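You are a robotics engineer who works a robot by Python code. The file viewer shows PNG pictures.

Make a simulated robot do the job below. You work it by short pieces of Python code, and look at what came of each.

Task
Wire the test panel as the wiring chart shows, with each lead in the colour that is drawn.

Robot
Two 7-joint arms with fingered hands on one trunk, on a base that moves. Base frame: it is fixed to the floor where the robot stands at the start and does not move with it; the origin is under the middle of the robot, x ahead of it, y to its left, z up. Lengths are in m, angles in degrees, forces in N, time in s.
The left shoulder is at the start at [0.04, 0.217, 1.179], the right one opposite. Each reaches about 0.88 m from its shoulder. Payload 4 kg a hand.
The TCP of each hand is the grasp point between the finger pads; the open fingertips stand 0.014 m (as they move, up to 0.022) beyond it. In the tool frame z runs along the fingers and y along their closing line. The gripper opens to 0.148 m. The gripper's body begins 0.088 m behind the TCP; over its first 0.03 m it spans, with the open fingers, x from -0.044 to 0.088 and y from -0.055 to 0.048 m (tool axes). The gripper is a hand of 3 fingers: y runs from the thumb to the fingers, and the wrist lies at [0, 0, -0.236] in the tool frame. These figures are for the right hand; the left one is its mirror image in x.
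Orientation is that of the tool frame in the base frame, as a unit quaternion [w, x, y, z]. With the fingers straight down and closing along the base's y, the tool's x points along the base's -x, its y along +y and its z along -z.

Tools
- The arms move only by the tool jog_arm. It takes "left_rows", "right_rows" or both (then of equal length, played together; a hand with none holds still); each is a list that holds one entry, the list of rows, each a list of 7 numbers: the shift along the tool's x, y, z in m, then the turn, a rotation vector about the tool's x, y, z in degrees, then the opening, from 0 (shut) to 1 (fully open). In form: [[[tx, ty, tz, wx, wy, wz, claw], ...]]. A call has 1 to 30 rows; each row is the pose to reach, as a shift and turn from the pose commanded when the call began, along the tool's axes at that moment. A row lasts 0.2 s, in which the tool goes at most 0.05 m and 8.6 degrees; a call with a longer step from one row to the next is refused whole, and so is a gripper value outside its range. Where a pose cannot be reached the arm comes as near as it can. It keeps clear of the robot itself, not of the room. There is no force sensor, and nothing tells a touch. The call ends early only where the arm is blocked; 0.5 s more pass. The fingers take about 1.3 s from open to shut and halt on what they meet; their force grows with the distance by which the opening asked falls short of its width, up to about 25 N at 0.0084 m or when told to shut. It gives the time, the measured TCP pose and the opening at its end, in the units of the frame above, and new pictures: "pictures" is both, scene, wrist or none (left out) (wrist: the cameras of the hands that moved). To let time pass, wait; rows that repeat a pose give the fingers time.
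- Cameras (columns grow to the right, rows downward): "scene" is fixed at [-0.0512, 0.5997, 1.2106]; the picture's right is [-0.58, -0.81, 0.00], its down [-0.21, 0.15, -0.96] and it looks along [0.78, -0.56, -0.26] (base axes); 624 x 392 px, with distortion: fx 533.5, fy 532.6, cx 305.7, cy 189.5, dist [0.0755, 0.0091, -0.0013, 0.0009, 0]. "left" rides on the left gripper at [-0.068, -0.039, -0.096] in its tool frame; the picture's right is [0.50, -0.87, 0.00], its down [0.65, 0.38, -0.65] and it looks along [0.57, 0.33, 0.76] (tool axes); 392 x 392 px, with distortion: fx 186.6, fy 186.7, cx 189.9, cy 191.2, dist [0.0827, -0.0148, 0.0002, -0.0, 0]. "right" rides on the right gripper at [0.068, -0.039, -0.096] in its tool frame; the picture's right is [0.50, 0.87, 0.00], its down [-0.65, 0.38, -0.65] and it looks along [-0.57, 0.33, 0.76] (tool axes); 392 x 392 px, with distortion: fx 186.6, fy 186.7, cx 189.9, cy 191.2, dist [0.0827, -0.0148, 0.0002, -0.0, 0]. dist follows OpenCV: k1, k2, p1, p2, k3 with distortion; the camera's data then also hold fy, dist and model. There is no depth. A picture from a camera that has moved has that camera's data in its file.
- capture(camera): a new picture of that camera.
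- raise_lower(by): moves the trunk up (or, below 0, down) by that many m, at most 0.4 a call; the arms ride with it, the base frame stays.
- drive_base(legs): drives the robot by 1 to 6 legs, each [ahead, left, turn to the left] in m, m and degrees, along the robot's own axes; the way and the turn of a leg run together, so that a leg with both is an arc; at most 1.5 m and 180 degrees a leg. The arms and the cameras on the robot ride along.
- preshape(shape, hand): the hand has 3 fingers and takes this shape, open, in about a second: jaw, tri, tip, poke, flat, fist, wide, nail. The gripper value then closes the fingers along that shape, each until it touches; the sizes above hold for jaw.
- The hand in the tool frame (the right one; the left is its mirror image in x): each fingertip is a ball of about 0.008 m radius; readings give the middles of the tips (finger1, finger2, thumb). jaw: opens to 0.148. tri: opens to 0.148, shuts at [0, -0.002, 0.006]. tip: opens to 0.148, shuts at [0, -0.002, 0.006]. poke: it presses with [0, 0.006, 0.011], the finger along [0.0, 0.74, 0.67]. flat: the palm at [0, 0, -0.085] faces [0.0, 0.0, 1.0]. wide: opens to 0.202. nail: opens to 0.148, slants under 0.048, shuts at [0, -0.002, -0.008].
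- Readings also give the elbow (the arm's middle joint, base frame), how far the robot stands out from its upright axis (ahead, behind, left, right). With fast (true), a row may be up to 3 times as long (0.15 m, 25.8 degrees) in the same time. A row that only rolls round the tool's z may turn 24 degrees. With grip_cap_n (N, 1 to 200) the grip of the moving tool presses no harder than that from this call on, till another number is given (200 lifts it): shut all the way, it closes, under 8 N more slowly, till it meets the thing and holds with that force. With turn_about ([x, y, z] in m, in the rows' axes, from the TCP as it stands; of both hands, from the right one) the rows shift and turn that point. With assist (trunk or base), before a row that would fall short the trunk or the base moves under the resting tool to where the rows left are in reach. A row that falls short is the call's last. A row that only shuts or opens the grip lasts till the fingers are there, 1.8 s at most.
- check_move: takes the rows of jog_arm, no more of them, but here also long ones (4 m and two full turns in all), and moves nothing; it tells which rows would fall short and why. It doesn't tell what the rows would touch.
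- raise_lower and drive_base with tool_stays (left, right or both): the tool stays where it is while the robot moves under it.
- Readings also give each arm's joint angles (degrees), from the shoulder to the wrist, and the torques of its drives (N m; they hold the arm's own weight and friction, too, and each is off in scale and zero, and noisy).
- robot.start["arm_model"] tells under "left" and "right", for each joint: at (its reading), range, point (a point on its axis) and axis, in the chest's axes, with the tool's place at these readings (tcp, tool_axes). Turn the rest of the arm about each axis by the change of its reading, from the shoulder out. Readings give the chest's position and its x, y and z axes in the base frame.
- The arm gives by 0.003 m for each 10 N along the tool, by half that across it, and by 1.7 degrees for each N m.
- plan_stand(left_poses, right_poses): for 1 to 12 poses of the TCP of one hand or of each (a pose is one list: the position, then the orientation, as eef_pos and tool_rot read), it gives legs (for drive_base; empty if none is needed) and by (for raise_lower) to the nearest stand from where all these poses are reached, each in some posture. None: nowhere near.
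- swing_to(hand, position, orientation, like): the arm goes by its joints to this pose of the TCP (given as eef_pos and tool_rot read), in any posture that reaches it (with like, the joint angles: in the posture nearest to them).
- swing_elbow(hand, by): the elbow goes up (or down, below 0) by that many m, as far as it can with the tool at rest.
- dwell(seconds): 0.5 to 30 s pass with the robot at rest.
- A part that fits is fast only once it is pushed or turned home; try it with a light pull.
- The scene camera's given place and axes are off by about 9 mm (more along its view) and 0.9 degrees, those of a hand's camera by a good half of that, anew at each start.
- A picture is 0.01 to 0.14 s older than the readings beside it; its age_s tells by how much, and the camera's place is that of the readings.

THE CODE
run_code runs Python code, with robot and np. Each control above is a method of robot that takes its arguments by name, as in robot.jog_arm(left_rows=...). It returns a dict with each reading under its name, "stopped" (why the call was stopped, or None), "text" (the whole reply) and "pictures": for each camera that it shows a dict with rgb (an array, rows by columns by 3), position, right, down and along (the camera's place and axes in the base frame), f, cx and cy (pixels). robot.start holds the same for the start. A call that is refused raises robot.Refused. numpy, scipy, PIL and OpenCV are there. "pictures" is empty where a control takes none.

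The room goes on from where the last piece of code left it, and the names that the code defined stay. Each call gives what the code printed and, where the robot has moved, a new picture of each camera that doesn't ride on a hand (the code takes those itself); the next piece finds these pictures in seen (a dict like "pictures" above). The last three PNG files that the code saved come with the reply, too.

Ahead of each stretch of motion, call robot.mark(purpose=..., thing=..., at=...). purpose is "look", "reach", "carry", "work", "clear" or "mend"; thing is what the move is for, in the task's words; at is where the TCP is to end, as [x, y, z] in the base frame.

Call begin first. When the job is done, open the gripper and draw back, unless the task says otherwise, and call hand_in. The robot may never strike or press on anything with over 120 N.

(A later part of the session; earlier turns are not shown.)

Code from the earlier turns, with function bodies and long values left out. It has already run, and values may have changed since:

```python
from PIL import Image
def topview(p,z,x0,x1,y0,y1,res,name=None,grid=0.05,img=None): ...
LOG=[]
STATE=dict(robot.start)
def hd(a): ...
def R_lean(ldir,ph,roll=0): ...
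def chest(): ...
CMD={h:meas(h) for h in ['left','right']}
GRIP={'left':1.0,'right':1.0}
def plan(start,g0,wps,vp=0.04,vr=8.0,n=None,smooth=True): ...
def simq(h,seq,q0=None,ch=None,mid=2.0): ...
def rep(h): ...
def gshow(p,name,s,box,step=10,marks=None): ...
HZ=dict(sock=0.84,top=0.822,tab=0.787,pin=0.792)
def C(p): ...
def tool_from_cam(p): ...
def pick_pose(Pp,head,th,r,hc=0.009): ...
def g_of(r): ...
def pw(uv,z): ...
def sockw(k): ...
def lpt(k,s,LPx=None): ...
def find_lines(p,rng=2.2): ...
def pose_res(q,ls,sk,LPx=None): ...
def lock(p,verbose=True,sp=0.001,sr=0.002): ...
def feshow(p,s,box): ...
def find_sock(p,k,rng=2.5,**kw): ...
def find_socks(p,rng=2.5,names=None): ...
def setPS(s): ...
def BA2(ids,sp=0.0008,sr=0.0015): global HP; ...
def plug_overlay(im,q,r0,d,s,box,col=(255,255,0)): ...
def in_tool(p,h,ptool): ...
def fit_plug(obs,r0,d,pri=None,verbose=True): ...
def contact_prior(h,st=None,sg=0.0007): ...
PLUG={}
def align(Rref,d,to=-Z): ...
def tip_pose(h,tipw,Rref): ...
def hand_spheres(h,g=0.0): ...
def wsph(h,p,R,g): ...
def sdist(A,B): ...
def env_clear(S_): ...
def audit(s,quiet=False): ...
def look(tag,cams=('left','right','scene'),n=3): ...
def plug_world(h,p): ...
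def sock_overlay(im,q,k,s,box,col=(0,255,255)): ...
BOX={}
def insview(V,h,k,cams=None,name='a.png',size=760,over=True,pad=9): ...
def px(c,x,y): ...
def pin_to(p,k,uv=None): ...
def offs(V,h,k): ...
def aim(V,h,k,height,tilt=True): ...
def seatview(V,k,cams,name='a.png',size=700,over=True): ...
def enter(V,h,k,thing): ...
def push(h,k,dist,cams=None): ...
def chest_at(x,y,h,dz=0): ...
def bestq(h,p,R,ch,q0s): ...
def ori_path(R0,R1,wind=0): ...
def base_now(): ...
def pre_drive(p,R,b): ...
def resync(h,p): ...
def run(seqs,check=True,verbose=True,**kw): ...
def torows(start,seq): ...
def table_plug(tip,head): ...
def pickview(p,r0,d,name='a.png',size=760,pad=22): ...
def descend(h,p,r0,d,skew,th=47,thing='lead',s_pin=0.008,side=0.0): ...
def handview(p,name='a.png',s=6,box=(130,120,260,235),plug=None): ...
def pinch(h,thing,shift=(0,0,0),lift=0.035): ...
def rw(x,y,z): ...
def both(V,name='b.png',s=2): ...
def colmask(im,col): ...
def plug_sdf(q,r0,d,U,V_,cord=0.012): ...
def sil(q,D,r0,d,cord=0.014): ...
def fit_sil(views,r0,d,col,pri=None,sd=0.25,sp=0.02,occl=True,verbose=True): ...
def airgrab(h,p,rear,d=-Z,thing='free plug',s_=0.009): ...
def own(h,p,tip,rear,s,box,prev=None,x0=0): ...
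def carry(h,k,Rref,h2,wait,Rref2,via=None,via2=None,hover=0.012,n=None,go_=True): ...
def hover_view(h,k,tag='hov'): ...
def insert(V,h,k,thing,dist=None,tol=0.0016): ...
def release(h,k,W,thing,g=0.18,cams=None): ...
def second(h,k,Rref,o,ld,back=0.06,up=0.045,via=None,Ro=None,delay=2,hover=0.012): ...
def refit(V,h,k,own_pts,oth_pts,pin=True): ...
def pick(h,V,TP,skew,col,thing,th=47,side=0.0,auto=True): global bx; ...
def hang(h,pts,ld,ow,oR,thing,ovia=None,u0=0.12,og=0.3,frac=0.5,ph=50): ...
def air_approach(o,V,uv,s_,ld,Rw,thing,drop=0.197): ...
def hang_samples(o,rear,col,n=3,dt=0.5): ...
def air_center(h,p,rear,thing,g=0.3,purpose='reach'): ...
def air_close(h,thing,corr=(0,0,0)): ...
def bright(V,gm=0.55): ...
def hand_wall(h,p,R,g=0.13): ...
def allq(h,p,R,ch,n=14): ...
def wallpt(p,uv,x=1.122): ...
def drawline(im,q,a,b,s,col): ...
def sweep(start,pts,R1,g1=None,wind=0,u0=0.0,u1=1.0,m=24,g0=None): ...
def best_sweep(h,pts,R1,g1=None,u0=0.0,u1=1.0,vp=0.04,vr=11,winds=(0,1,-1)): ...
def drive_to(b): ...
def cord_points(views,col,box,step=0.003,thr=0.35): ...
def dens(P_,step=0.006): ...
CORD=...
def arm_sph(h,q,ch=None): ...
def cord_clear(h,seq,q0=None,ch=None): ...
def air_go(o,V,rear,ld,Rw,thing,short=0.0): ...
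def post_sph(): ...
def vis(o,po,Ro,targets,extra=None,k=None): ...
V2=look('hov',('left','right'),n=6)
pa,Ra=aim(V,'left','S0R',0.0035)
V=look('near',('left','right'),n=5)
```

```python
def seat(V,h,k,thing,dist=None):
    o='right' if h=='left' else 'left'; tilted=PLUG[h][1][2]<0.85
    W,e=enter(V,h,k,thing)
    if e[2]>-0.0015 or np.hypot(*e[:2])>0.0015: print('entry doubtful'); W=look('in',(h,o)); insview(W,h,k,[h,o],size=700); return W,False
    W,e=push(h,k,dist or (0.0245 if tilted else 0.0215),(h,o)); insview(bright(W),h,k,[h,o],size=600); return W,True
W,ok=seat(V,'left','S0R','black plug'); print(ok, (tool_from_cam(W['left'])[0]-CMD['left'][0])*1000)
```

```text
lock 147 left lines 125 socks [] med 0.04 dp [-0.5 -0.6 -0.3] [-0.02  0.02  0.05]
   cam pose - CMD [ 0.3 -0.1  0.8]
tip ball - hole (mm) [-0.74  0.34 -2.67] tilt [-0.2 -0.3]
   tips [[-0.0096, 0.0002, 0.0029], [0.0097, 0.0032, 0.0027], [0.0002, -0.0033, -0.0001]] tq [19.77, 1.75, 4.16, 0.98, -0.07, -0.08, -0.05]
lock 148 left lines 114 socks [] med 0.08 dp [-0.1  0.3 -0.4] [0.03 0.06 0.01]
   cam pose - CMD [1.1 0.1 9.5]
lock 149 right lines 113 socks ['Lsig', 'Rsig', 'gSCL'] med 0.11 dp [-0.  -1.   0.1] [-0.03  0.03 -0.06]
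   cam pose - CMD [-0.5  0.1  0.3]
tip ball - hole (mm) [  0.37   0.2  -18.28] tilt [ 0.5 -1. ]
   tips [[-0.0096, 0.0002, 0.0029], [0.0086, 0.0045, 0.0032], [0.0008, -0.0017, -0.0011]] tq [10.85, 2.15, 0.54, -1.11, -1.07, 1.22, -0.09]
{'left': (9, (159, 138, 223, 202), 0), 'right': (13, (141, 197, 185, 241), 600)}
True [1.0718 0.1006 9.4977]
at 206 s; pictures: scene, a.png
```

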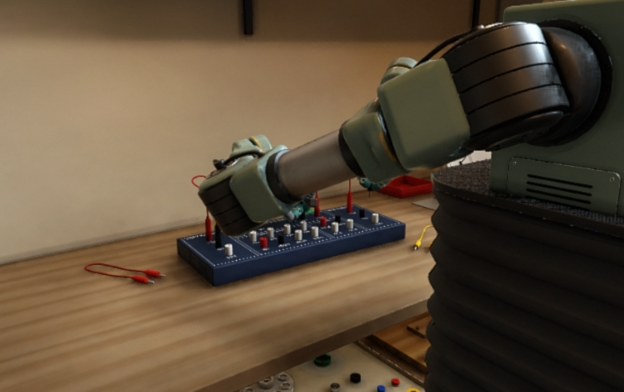

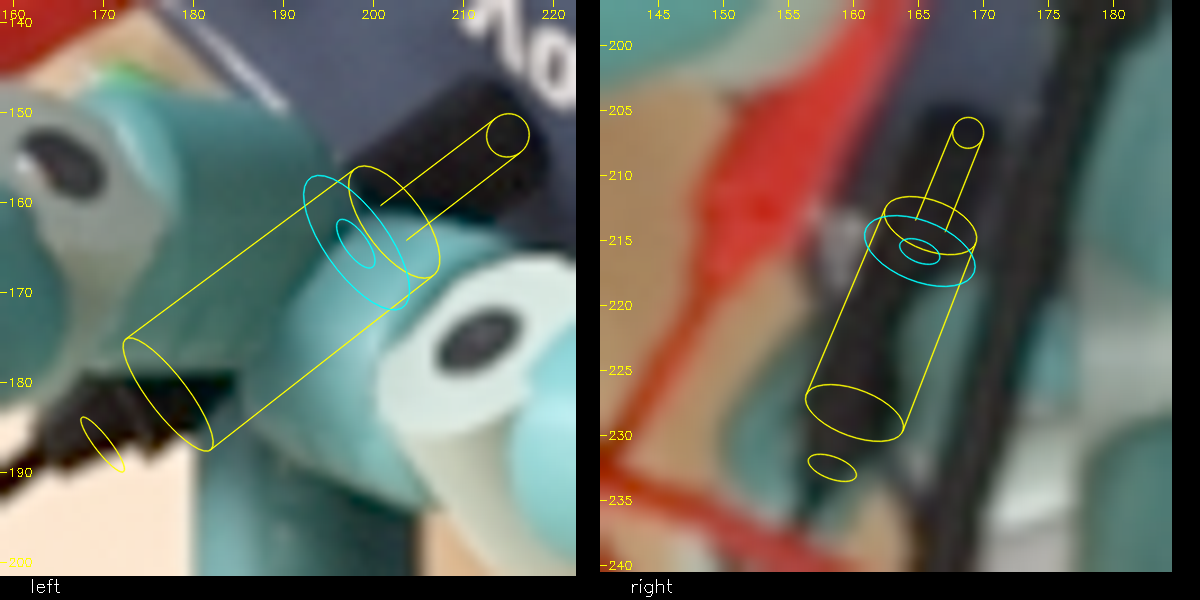

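```python
V=release('left','S0R',W,'black plug',0.18,('right','left'))
resync('right',V['right'])
Image.fromarray(np.hstack([seatview(bright(V),'S0R',['left','right'],None,size=420),seatview(bright(V),'S0R',['left','right'],None,size=420,over=False)])).save('seat.png')
s=second('right','R0',R_lean(200,20,-120),'left',135,back=0.06,up=0.05)
for h in s: cord_clear(h,s[h])
pr_,Rr_=s['right'][-1][:2]; print(vis('left',*s['left'][-1][:2],[sockw('R0'),sockw('R0')+[0,0,0.014]],wsph('right',pr_,Rr_,0),'R0'))
```

```text
lock 150 right lines 115 socks ['Lsig', 'Rsig', 'D3', 'gSCL'] med 0.15 dp [0.1 0.3 0. ] [-0.02  0.06 -0.  ]
   cam pose - CMD [ 0.5 -0.3  0.2]
lock 151 left lines 108 socks [] med 0.05 dp [ 0.8 -0.  -0.4] [-0.07  0.04  0.07]
   cam pose - CMD [0.4 0.4 0. ]
right roll 0 ik 0.0
rows 9 hand-hand 0.082 at 5 tcp sep max 0.175
  left env (0.0026, 'S0R', 0) ik 0.0 [  63.   33.  -64.   86. -112.   58.  154.]
  right env (0.0282, 'R12', 6) ik 0.0 [  92.   28. -101.   88. -123.   81.   79.]
left cords {'redL': (0.042, 0, 27), 'blkL': (0.01, 0, 27), 'redR': (0.03, 0, 9)}
right cords {'redL': (0.236, 6, 15), 'blkL': (0.195, 6, 15), 'redR': (-0.009, 4, 15)}
[(0.029, 44, 0.26), (0.017, 44, 0.25)]
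at 208 s; pictures: scene, seat.png
```

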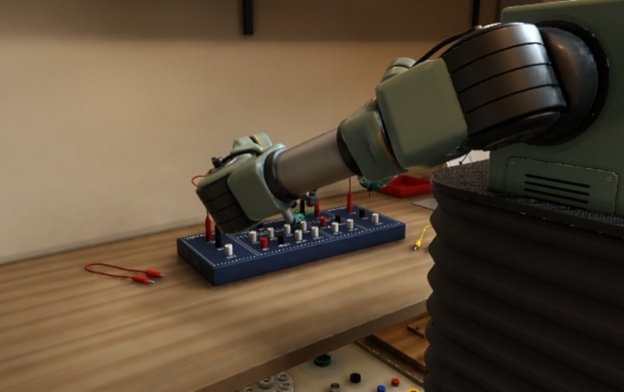

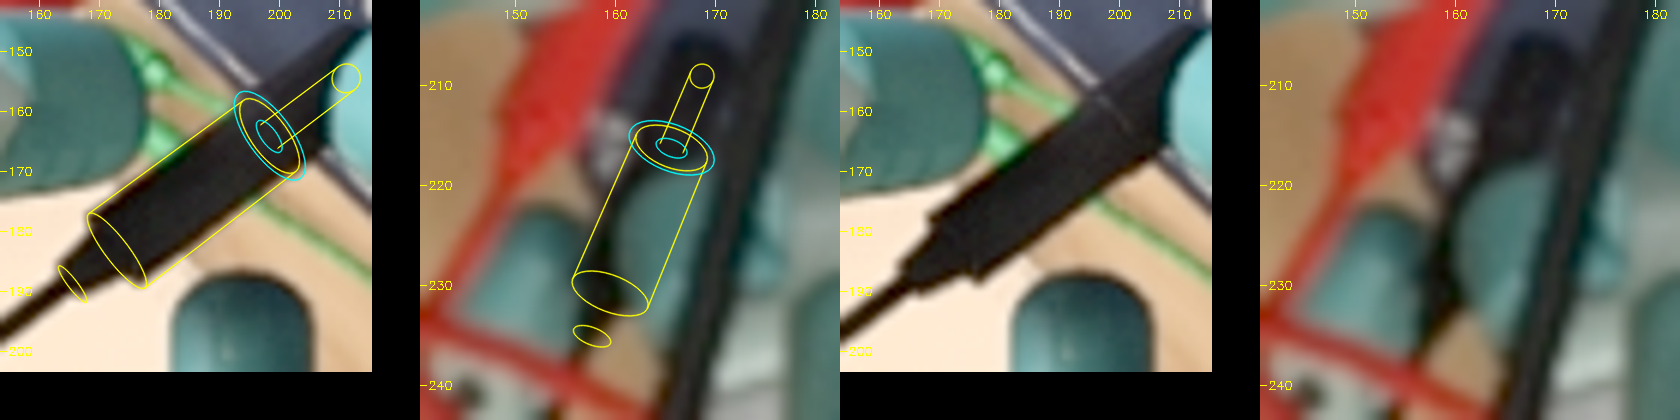

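```python
def lean_of(R): return np.degrees(np.arctan2(-R[1,2],-R[0,2]))
def second2(h,k,Rref,o,pts,Ro=None,via=None,delay=2,hover=0.012,g=0.2,vp=0.016):
    p0,R0=CMD[o]; pr_,Rr_=tip_pose(h,sockw(k)+[0,0,hover],Rref)
    wl=[(p0+0.018*hd(lean_of(R0))+[0,0,0.016],None,g)]+[(x,(R0 if Ro is None else Ro) if i==len(pts)-1 else None,g) for i,x in enumerate(pts)]
    wr=best_sweep(h,(via or [])+[pr_+[-0.004,0,0.016],pr_],Rr_,0,0,0.8)
    s={o:plan(CMD[o],GRIP[o],wl,vp=vp),h:[(CMD[h][0],CMD[h][1],0)]*delay+plan(CMD[h],0,wr,vp=0.014)}; audit(s)
    for x in s: cord_clear(x,s[x])
    print('view',vis(o,*s[o][-1][:2],[sockw(k),sockw(k)+[0,0,0.014]],wsph(h,pr_,Rr_,0),k)); return s
s=second2('right','R0',R_lean(200,20,-120),'left',[[0.825,-0.04,0.935]])
```

```text
right roll 0 ik 0.0
rows 9 hand-hand 0.072 at 5 tcp sep max 0.176
  left env (0.002, 'S0R', 0) ik 0.0 [  60.   33.  -59.   95. -121.   63.  162.]
  right env (0.0282, 'R12', 6) ik 0.0 [  92.   28. -101.   88. -123.   81.   79.]
left cords {'redL': (0.041, 0, 27), 'blkL': (0.009, 0, 27), 'redR': (0.031, 0, 9)}
right cords {'redL': (0.236, 6, 15), 'blkL': (0.195, 6, 15), 'redR': (-0.009, 4, 15)}
view [(0.028, 37, 0.26), (0.017, 36, 0.26)]
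at 208 s; pictures: none, as the robot has not moved
```

```python
robot.mark(purpose='carry',thing='black plug',at=list(s['right'][-1][0]))
run(s); V=look('hov',('right','left'),n=5); offs(V,'right','R0'); BOX.clear(); insview(bright(V),'right','R0',['right','left'],'b.png',size=700,over=False); insview(bright(V),'right','R0',['right','left'],size=700)
```

```text
left t 210.6 pos [ 0.8248 -0.0412  0.935 ] err mm [-0.2 -1.2 -0. ] deg [-0. -0. -0.] gap 0.0291 
   q [63.3, 35.0, -64.2, 96.1, -118.3, 59.2, 164.9] tips [[-0.0199, 0.0119, 0.0062], [0.0183, 0.0116, 0.0059], [-0.0004, -0.0227, 0.0059]]
right t 210.6 pos [ 0.8303 -0.1988  0.9046] err mm [-0.2 -0.3 -1. ] deg [ 0.1 -0.2 -0.3] gap 0.0147 
   q [86.5, 28.9, -91.4, 89.3, -131.5, 89.4, 76.3] tips [[0.0068, 0.0048, 0.0025], [-0.009, 0.0067, 0.0029], [0.0001, -0.0133, 0.0055]]
lock 152 right lines 119 socks ['gSCL'] med 0.07 dp [ 1.3  0.4 -0.1] [ 0.02  0.   -0.  ]
   cam pose - CMD [-0.3  0.7 -0.8]
lock 153 left lines 191 socks ['D9', 'SDA', 'SCL', 'gV', 'gSCL'] med 0.13 dp [ 0.2  0.8 -0.6] [0.   0.03 0.01]
   cam pose - CMD [-0.6 -0.4  0.1]
tip ball - hole (mm) [-0.23  0.71 11.2 ] tilt [0.1 0.1]
{'right': (10, (155, 136, 225, 206), 0), 'left': (11, (98, 35, 160, 97), 700)}
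{'right': (10, (155, 136, 225, 206), 0), 'left': (11, (98, 35, 160, 97), 700)}
at 211 s; pictures: scene, b.png, a.png
```

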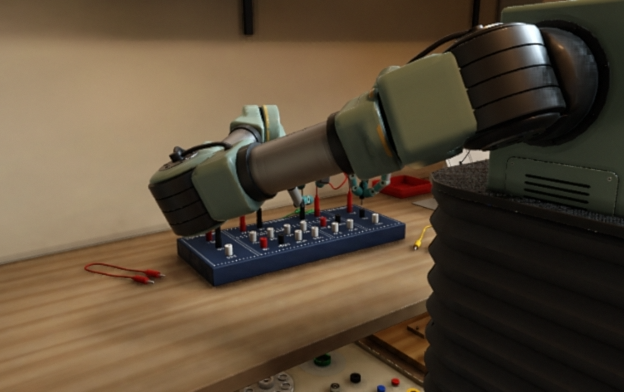

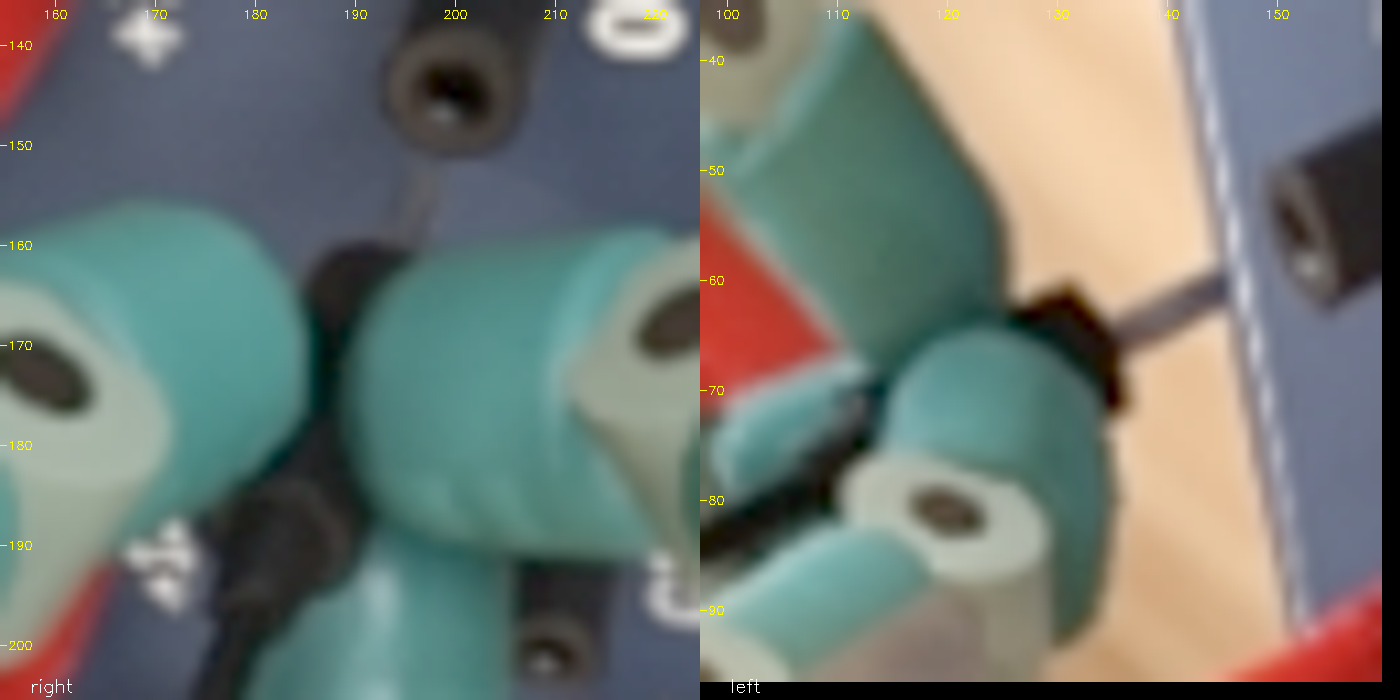

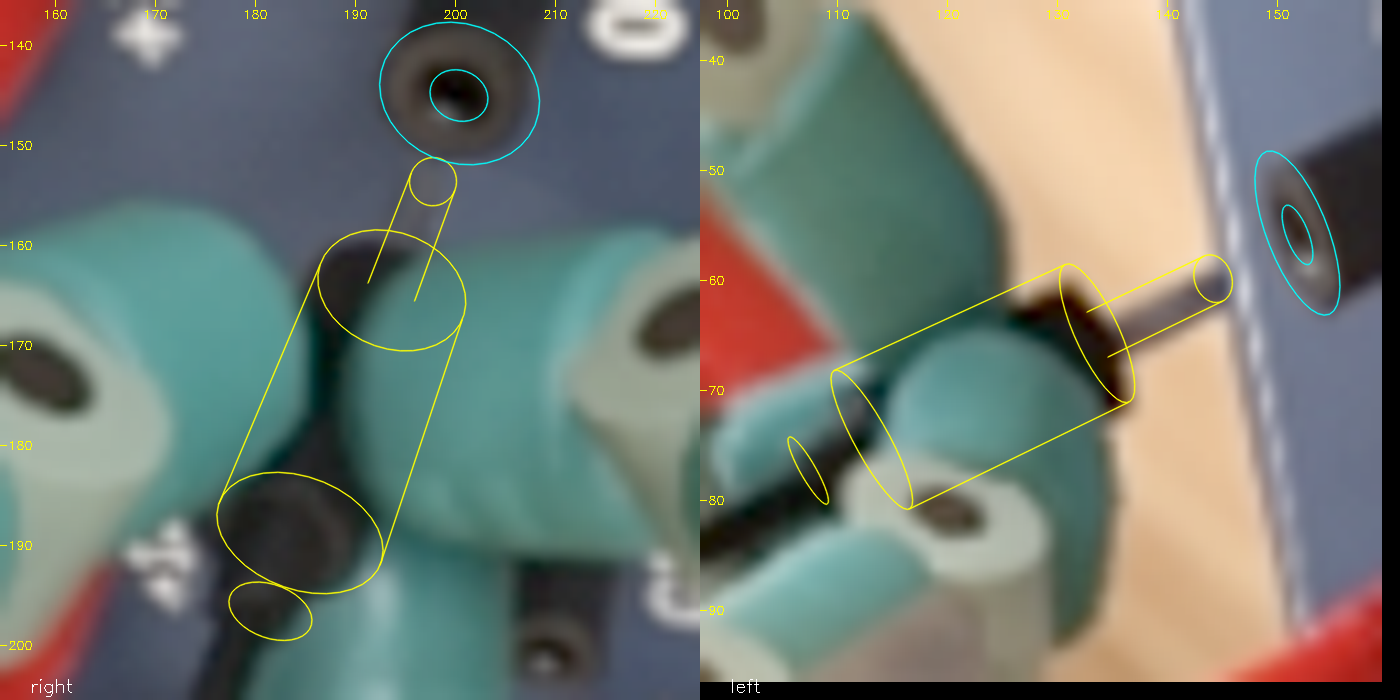

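```python
pin_to(V['right'],'R0',np.array(px('right',452,90)))
refit(V,'right','R0',{'tip':(420,180),'rear':(285,535),'relief':(250,605)},{'tip':(1212,292),'front':(1097,352),'axis':(800,478)})
def near(V,h,k,thing,cams=None,n=4):
    o='right' if h=='left' else 'left'; pa,Ra=aim(V,h,k,0.0035); robot.mark(purpose='carry',thing=thing,at=list(pa))
    run({h:plan(CMD[h],0,[(pa+[0,0,0.003],Ra,None),(pa,None,None)],vp=0.004,vr=4)},verbose=False)
    W=look('near',cams or (h,o),n=n); offs(W,h,k); print('   tq',STATE[h+'_joint torques']); insview(bright(W),h,k,list(W),size=700); return W
V=near(V,'right','R0','black plug')
```

```text
right socket residual [0. 0.]
rear [-3.  -3.4 -3.1] d [0.225 0.158 0.961] phi 16.0 tipball [ 6.1  2.9 35.5] sd 0.29 res [-0.9  0.6 -0.4 -0.5  0.5  0.5  0.4 -0.9  0.  -1.3 -0.5 -0.9 -0.  -0.1  0.   0.  -0.2 -0.5  0. ]
tip ball - hole (mm) [ 0.47  1.06 11.52] tilt [0.3 0.5]
lock 154 right lines 132 socks ['D3'] med 0.08 dp [ 0.3 -0.9  0.6] [ 0.02 -0.   -0.03]
   cam pose - CMD [-0.3  0.7 -0.4]
lock 155 left lines 188 socks ['D9', 'SDA', 'SCL', 'gV', 'gSCL'] med 0.13 dp [ 0.3  0.7 -0.6] [0.01 0.03 0.01]
   cam pose - CMD [-0.6 -0.3  0.1]
tip ball - hole (mm) [ 0.38 -0.29  3.76] tilt [-0.1  0.1]
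   tq [24.39, -0.23, 7.1, 1.01, -0.43, -0.41, 0.19]
{'right': (10, (156, 142, 220, 206), 0), 'left': (12, (104, 37, 160, 93), 700)}
at 212 s; pictures: scene, a.png
```

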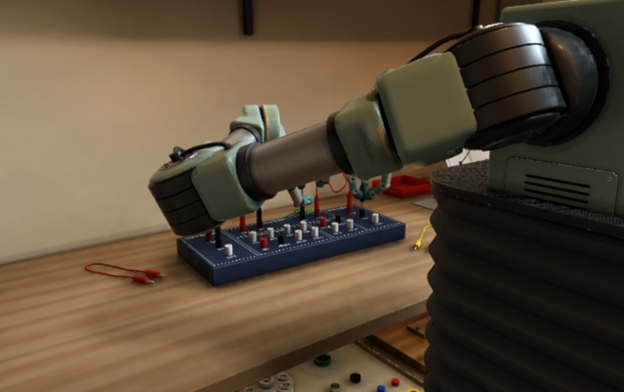

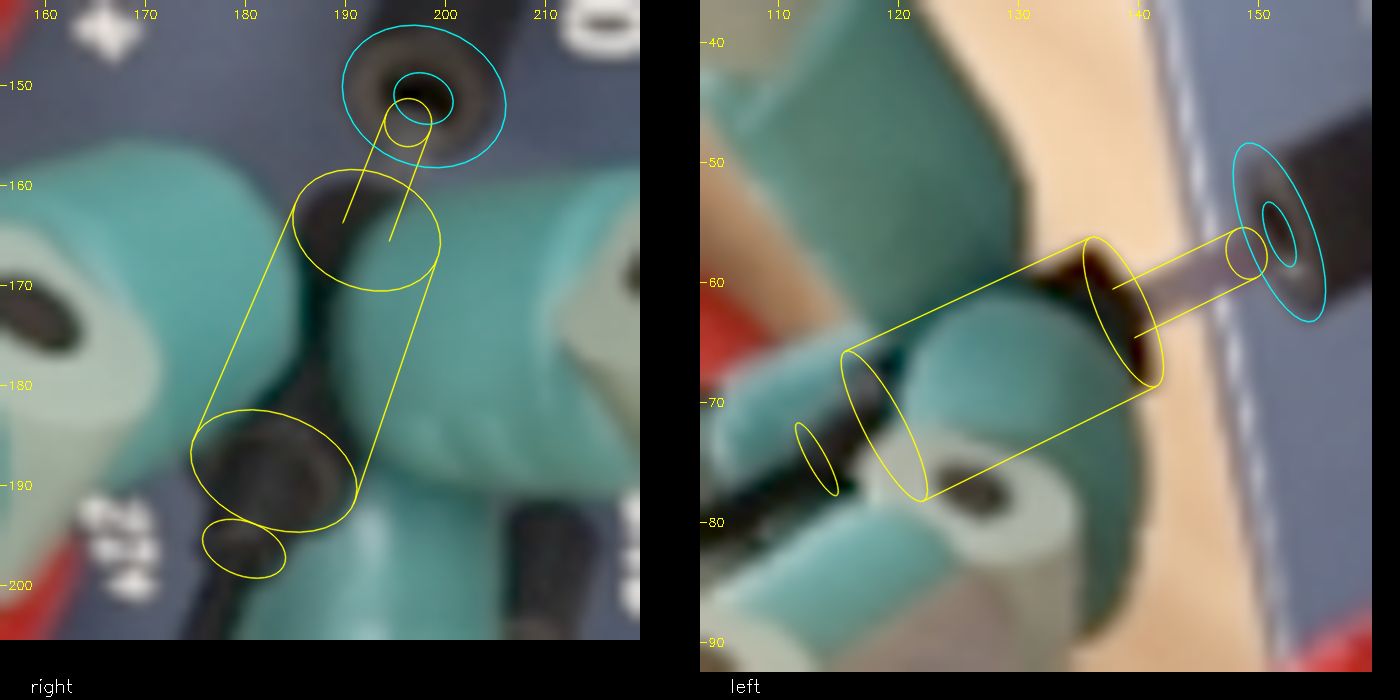

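```python
W,ok=seat(V,'right','R0','black plug'); print(ok, (tool_from_cam(W['right'])[0]-CMD['right'][0])*1000)
```

```text
lock 156 right lines 127 socks ['gSCL'] med 0.09 dp [-0.7  0.  -0. ] [0.02 0.02 0.  ]
   cam pose - CMD [-0.1  0.5  0.4]
tip ball - hole (mm) [ 0.35 -0.25 -3.17] tilt [0.1 0.1]
   tips [[0.0068, 0.0048, 0.0025], [-0.009, 0.0067, 0.0029], [-0.0001, -0.0126, 0.0055]] tq [22.6, -0.53, 6.1, 0.96, 0.06, -0.07, 0.17]
lock 157 right lines 145 socks ['gSCL'] med 0.09 dp [0.3 0.8 0. ] [ 0.06  0.06 -0.04]
   cam pose - CMD [-0.7  0.4  9.1]
lock 158 left lines 191 socks ['D9', 'SDA', 'SCL', 'gV', 'gSCL'] med 0.15 dp [-0.  -0.3 -0.2] [ 0.03  0.07 -0.08]
   cam pose - CMD [-1.9 -0.5  0.9]
tip ball - hole (mm) [ -0.32  -0.26 -15.96] tilt [-0.   0.1]
   tips [[0.0071, 0.0046, 0.0023], [-0.0083, 0.0072, 0.0033], [0.0002, -0.0114, 0.0039]] tq [12.27, -2.38, 1.61, 0.7, 0.82, 0.05, 0.1]
{'right': (10, (157, 145, 217, 205), 0), 'left': (11, (120, 33, 172, 85), 600)}
True [-0.6691  0.4437  9.1127]
at 215 s; pictures: scene, a.png
```

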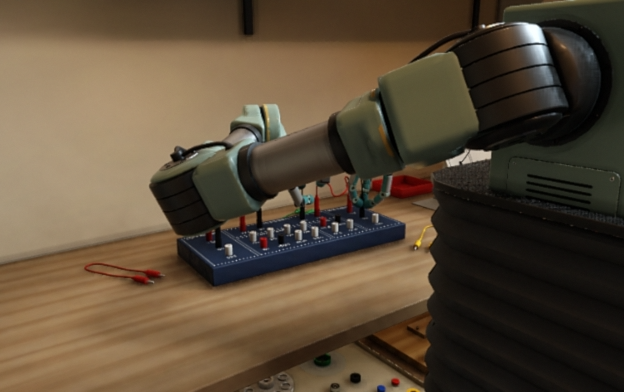

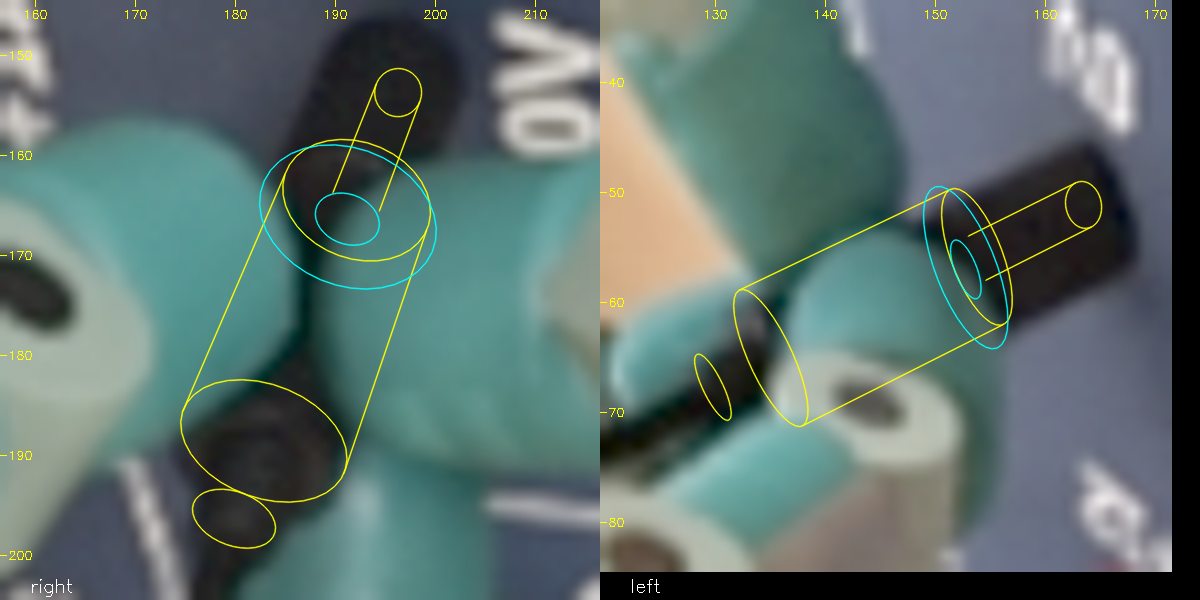

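```python
V=release('right','R0',W,'black plug',0.16,('right','left'))
resync('left',V['left'])
def seatpic(V,k): Image.fromarray(np.hstack([seatview(bright(V),k,list(V),None,size=420),seatview(bright(V),k,list(V),None,size=420,over=False)])).save('seat.png')
seatpic(V,'R0'); both(V)
```

```text
lock 159 right lines 189 socks ['Lsig', 'SDA', 'gSCL'] med 0.11 dp [ 0.1  1.9 -0.9] [-0.02  0.03 -0.05]
   cam pose - CMD [-0.7  0.5 -1.2]
lock 160 left lines 184 socks ['D9', 'SDA', 'SCL', 'gV', 'gSCL'] med 0.13 dp [-0.9 -0.4 -0. ] [ 0.07  0.05 -0.  ]
   cam pose - CMD [-0.6 -0.3  0.2]
at 217 s; pictures: scene, seat.png, b.png
```

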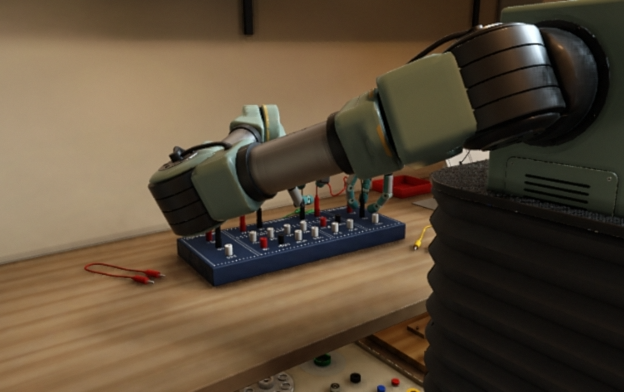

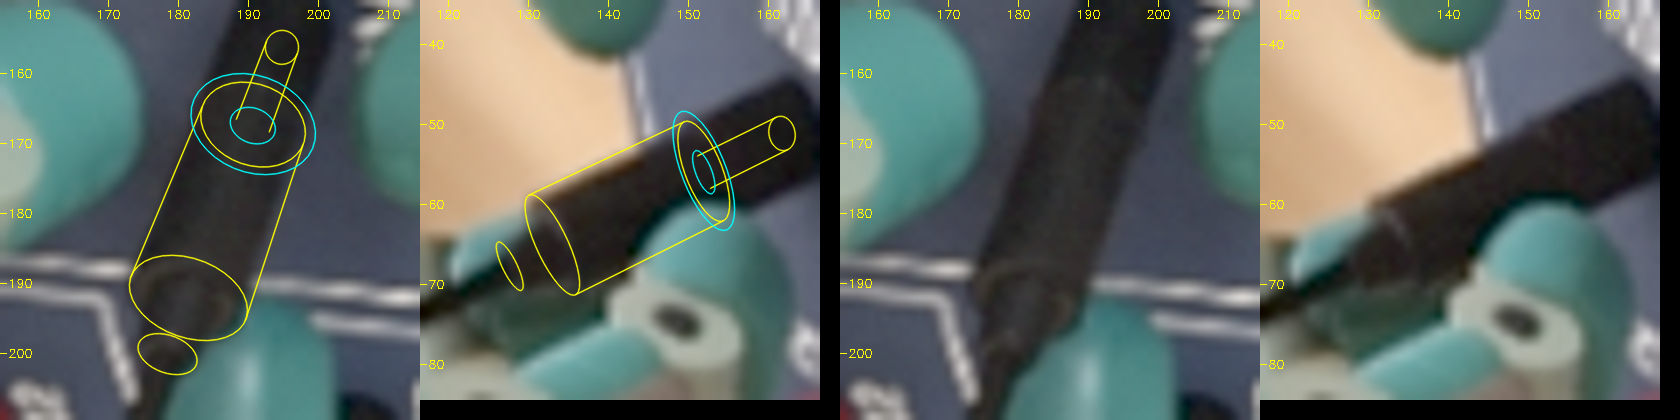

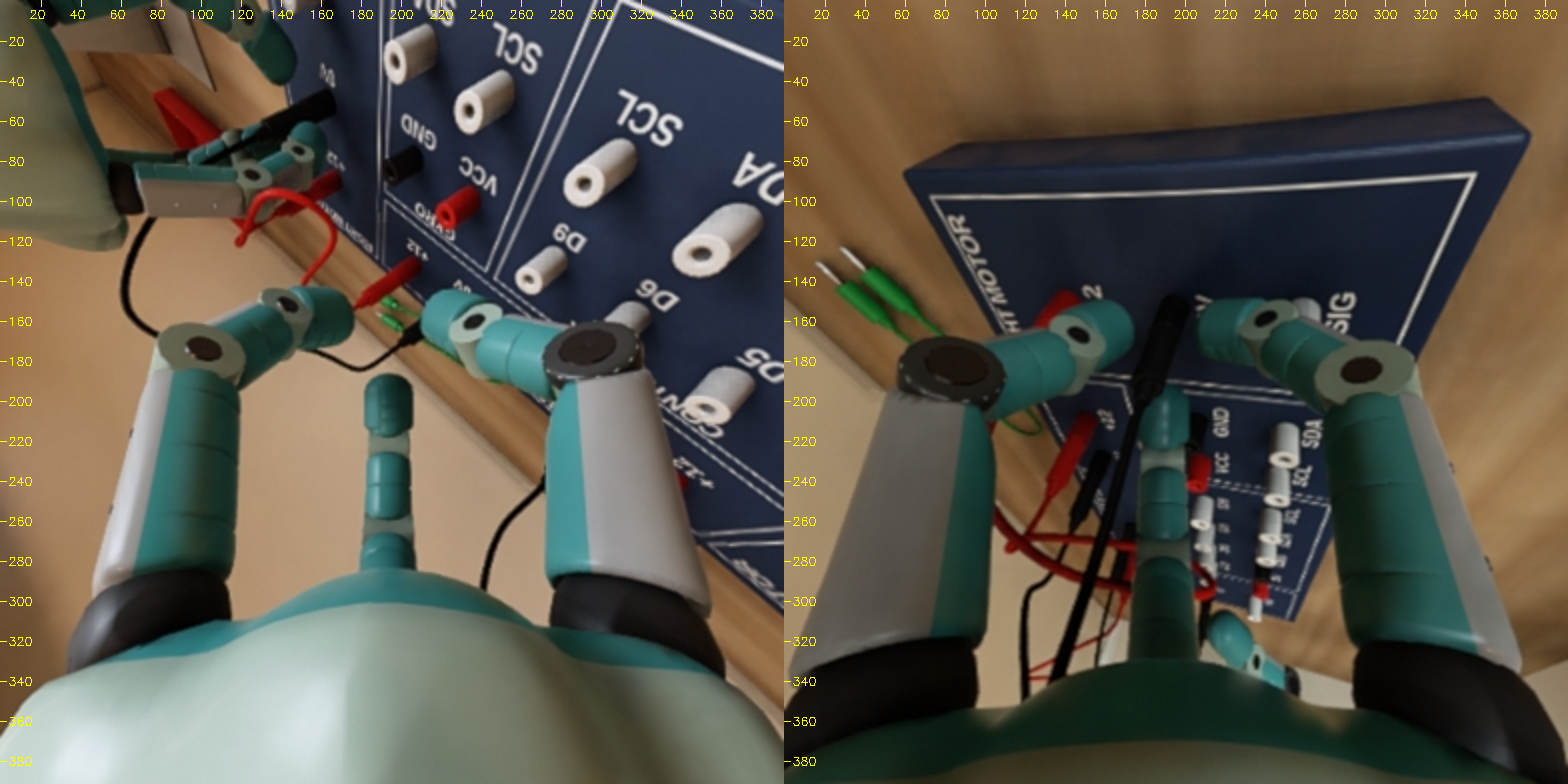

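```python
a=topview(C(LOG[134]),HZ['pin'],0.5,0.82,-0.58,-0.16,0.0005); b=topview(C(LOG[4]),HZ['pin'],0.5,0.82,-0.58,-0.16,0.0005)
Image.fromarray(np.hstack([a,b])).save('a.png')
c=topview(C(LOG[136]),HZ['pin'],0.5,0.82,-0.58,-0.16,0.0005); d_=topview(C(LOG[125]),HZ['pin'],0.5,0.82,-0.58,-0.16,0.0005)
Image.fromarray(np.hstack([c,d_])).save('b.png')
```

```text
at 217 s; pictures: a.png, b.png
```

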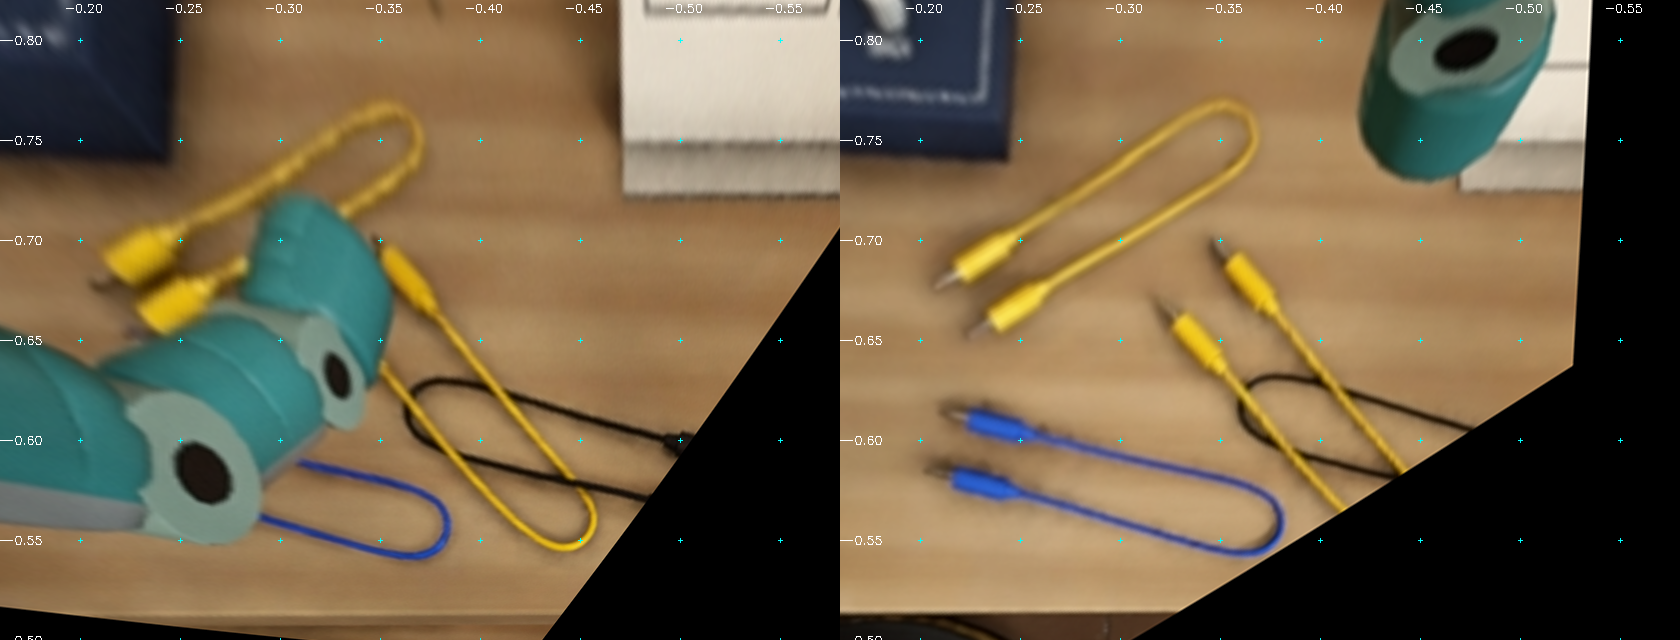

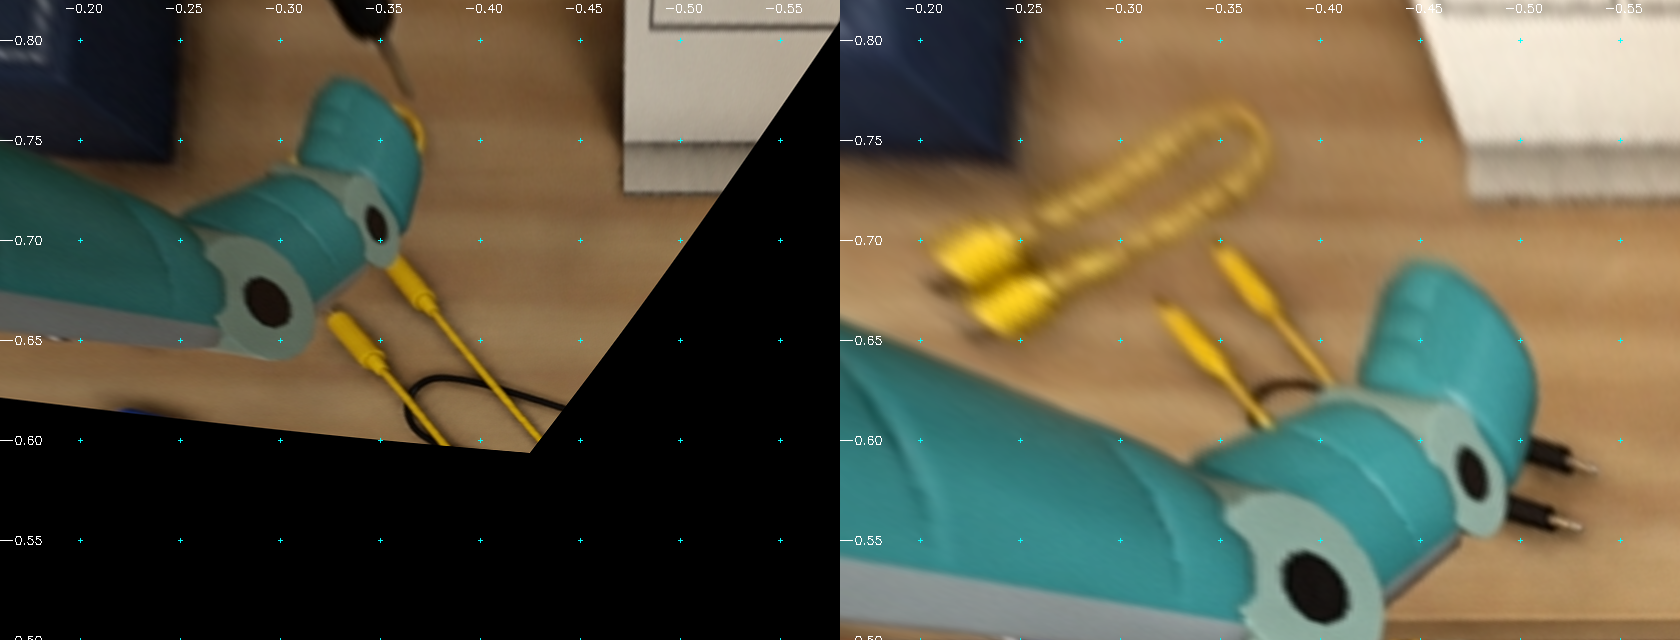

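```python
ims=[gshow(LOG[134],None,6,(200,0,320,150)),gshow(LOG[138],None,6,(280,0,392,150))[:, :672]]
Image.fromarray(np.hstack(ims)).save('a.png'); print([(p['id'],p['cam'],p['tag']) for p in LOG[130:140]])
```

```text
[(130, 'left', 'shut'), (131, 'left', 'hang4'), (132, 'right', 'hang4'), (133, 'left', 'hang4'), (134, 'right', 'hang4'), (135, 'scene', 'hang4'), (136, 'right', 'round'), (137, 'left', 'round'), (138, 'right', 'airshut'), (139, 'left', 'drv')]
at 217 s; pictures: a.png
```

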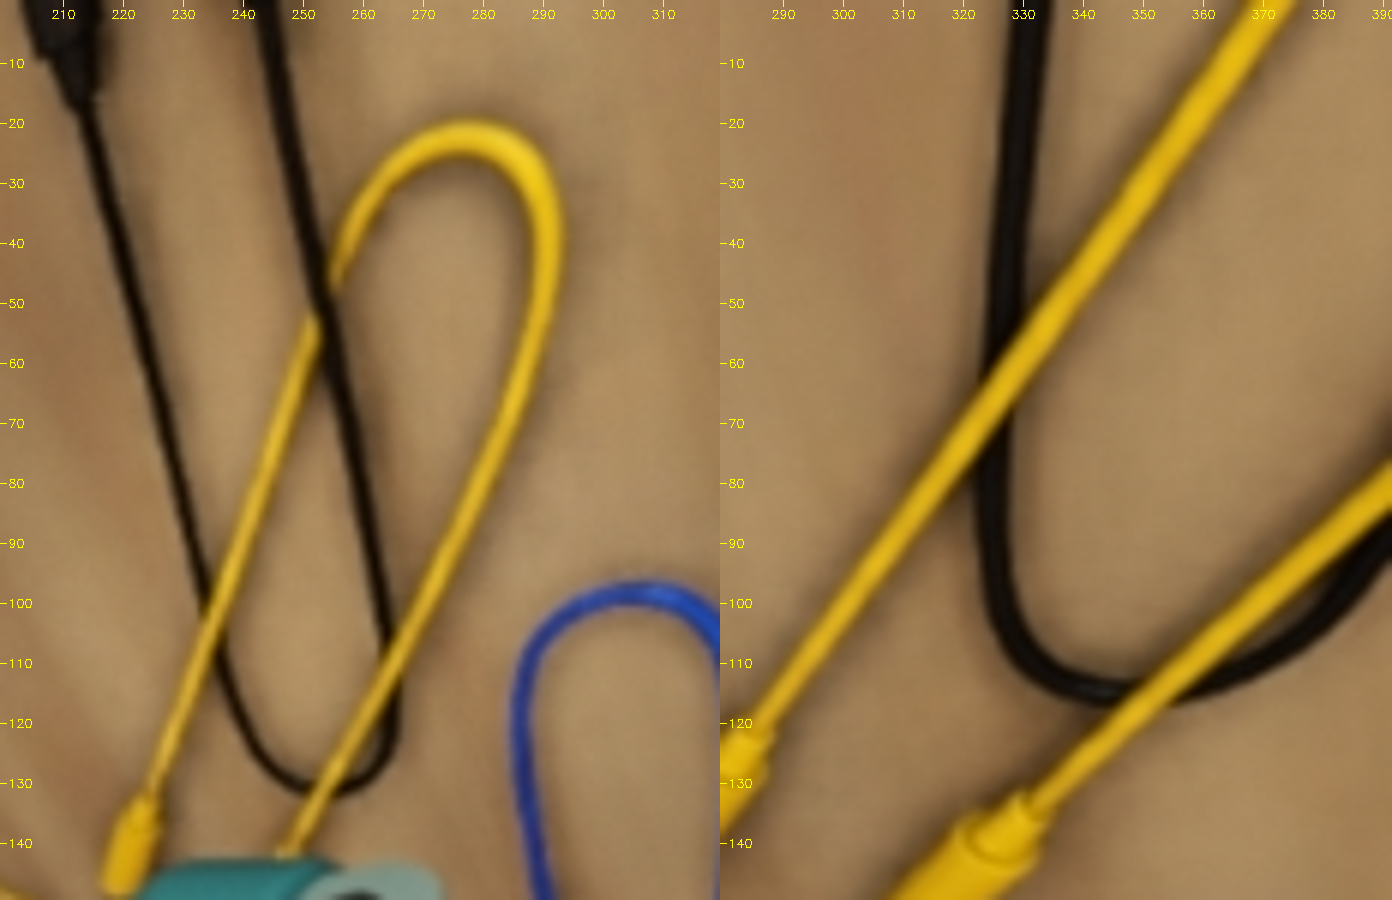

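```python
CORD['blkR']=dens([(0.903,-0.079,0.89),(0.903,-0.08,0.92),(0.885,-0.105,0.975),(0.865,-0.14,0.995),(0.845,-0.175,0.975),(0.833,-0.197,0.92),(0.833,-0.198,0.89)])
hb=0
TP=table_plug((0.672,-0.317),38.5); sk=-4
pg,Rg=pick_pose(TP[0]+0.008*TP[1],38.5+sk,47,0.0178,0.009); ph=pg-0.035*TP[1]+[0,0,0.045]
p0,R0=CMD['right']
a=plan(CMD['right'],GRIP['right'],[(p0+[-0.003,-0.002,0.04],R0,0.16)],vp=0.02)
w=sweep((a[-1][0],R0),[p0+[-0.03,-0.03,0.07],[0.70,-0.31,0.94],ph],Rg,g_of(0.0178)+0.02,0,0.1,0.9,g0=0.16)
a=plan(CMD['right'],GRIP['right'],[(p0+[-0.003,-0.002,0.04],R0,0.16)]+w,vp=0.028)
pH=np.array([0.715,-0.15,1.13]); Rwl=R_lean(145,38,120); wait=pH+[-0.055,0.145,-0.165]
b=plan(CMD['left'],GRIP['left'],best_sweep('left',[[0.76,-0.02,0.975],wait],Rwl,0.3,0.15,1.0),vp=0.028,vr=11)
s={'right':a,'left':b}; audit(s)
for h in s: cord_clear(h,s[h]); print(len(s[h]),simq(h,s[h])[0][::3].round(0))
print(allq('right',pg,Rg,chest(),6))
```

```text
left roll 112 ik 10.0
rows 16 hand-hand 0.079 at 0 tcp sep max 0.37
  right env (0.0018, 'R0', 0) ik 0.0 [  42.   85.  -76.  136. -160.   34.   36.]
  left env (0.0537, 'SDA', 0) ik 10.0 [  83.   41.  -87.  140. -157.   93.  100.]
right cords {'redL': (0.23, 0, 15), 'blkL': (0.191, 0, 15), 'redR': (-0.004, 1, 15), 'blkR': (0.006, 1, 9)}
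16 [[  86.   28.  -94.   87. -129.   86.   76.]
 [  94.   36.  -98.   99. -125.   85.   75.]
 [  93.   51.  -98.  117. -130.   76.   64.]
 [  85.   66.  -93.  130. -137.   67.   47.]
 [  64.   79.  -86.  136. -148.   49.   34.]
 [  42.   85.  -76.  136. -160.   34.   36.]]
left cords {'redL': (0.105, 0, 6), 'blkL': (0.057, 0, 6), 'redR': (0.069, 0, 9), 'blkR': (0.072, 0, 0)}
13 [[  62.   35.  -62.   98. -120.   62.  165.]
 [  64.   39.  -62.  112. -131.   71.  151.]
 [  68.   42.  -67.  123. -141.   78.  133.]
 [  75.   42.  -77.  134. -151.   86.  114.]
 [  83.   41.  -87.  140. -157.   93.  100.]]
[array([  24.,   74.,  -57.,  129., -160.,   39.,   27.])]
at 217 s; pictures: none, as the robot has not moved
```

```python
pH=np.array([0.72,-0.22,1.13]); wait=pH+[-0.055,0.145,-0.165]
b=plan(CMD['left'],GRIP['left'],best_sweep('left',[[0.76,-0.04,0.975],wait],Rwl,0.3,0.15,1.0),n=len(a))
s={'right':a,'left':b}; audit(s)
robot.mark(purpose='reach',thing='yellow lead',at=list(pg))
run(s)
V=look('prepick',('right','left'),n=3); pickview(V['right'],*TP); both(V)
```

```text
left roll 112 ik 0.0
rows 16 hand-hand 0.078 at 0 tcp sep max 0.305
  right env (0.0018, 'R0', 0) ik 0.0 [  42.   85.  -76.  136. -160.   34.   36.]
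  left env (0.0562, 'SCL', 0) ik 0.0 [  87.   27.  -92.  135. -160.   95.  108.]
right t 221.4 pos [ 0.6204 -0.3592  0.8646] err mm [ 0.9 -0.3 -0.1] deg [ 0.2 -0.2 -0.2] gap 0.0222 
   q [58.3, 84.8, -94.6, 136.2, -165.6, 32.8, 41.7] tips [[0.0169, 0.0088, 0.0065], [-0.0166, 0.0101, 0.0059], [0.0003, -0.0208, 0.0064]]
left t 221.4 pos [ 0.6649 -0.0779  0.9645] err mm [-0.1 -2.9 -0.5] deg [0.4 0.1 0. ] gap 0.0426 
   q [96.8, 25.9, -104.0, 135.5, -156.7, 84.2, 120.6] tips [[-0.0259, 0.0148, 0.0062], [0.0261, 0.0155, 0.0062], [0.0001, -0.031, 0.0057]]
lock 161 right lines 156 socks ['Lsig', 'D9', 'SDA'] med 0.07 dp [-0.2 -1.1 -0.2] [ 0.01 -0.06 -0.  ]
   cam pose - CMD [ 0.3 -0.8 -0.9]
lock 162 left lines 194 socks ['Rsig', 'gSCL', 'gSDA'] med 0.15 dp [-0.4  0.7  0.2] [-0.05 -0.03 -0.  ]
   cam pose - CMD [-0.2 -0.8  0.3]
10 (163, 112, 239, 188)
at 221 s; pictures: scene, a.png, b.png
```

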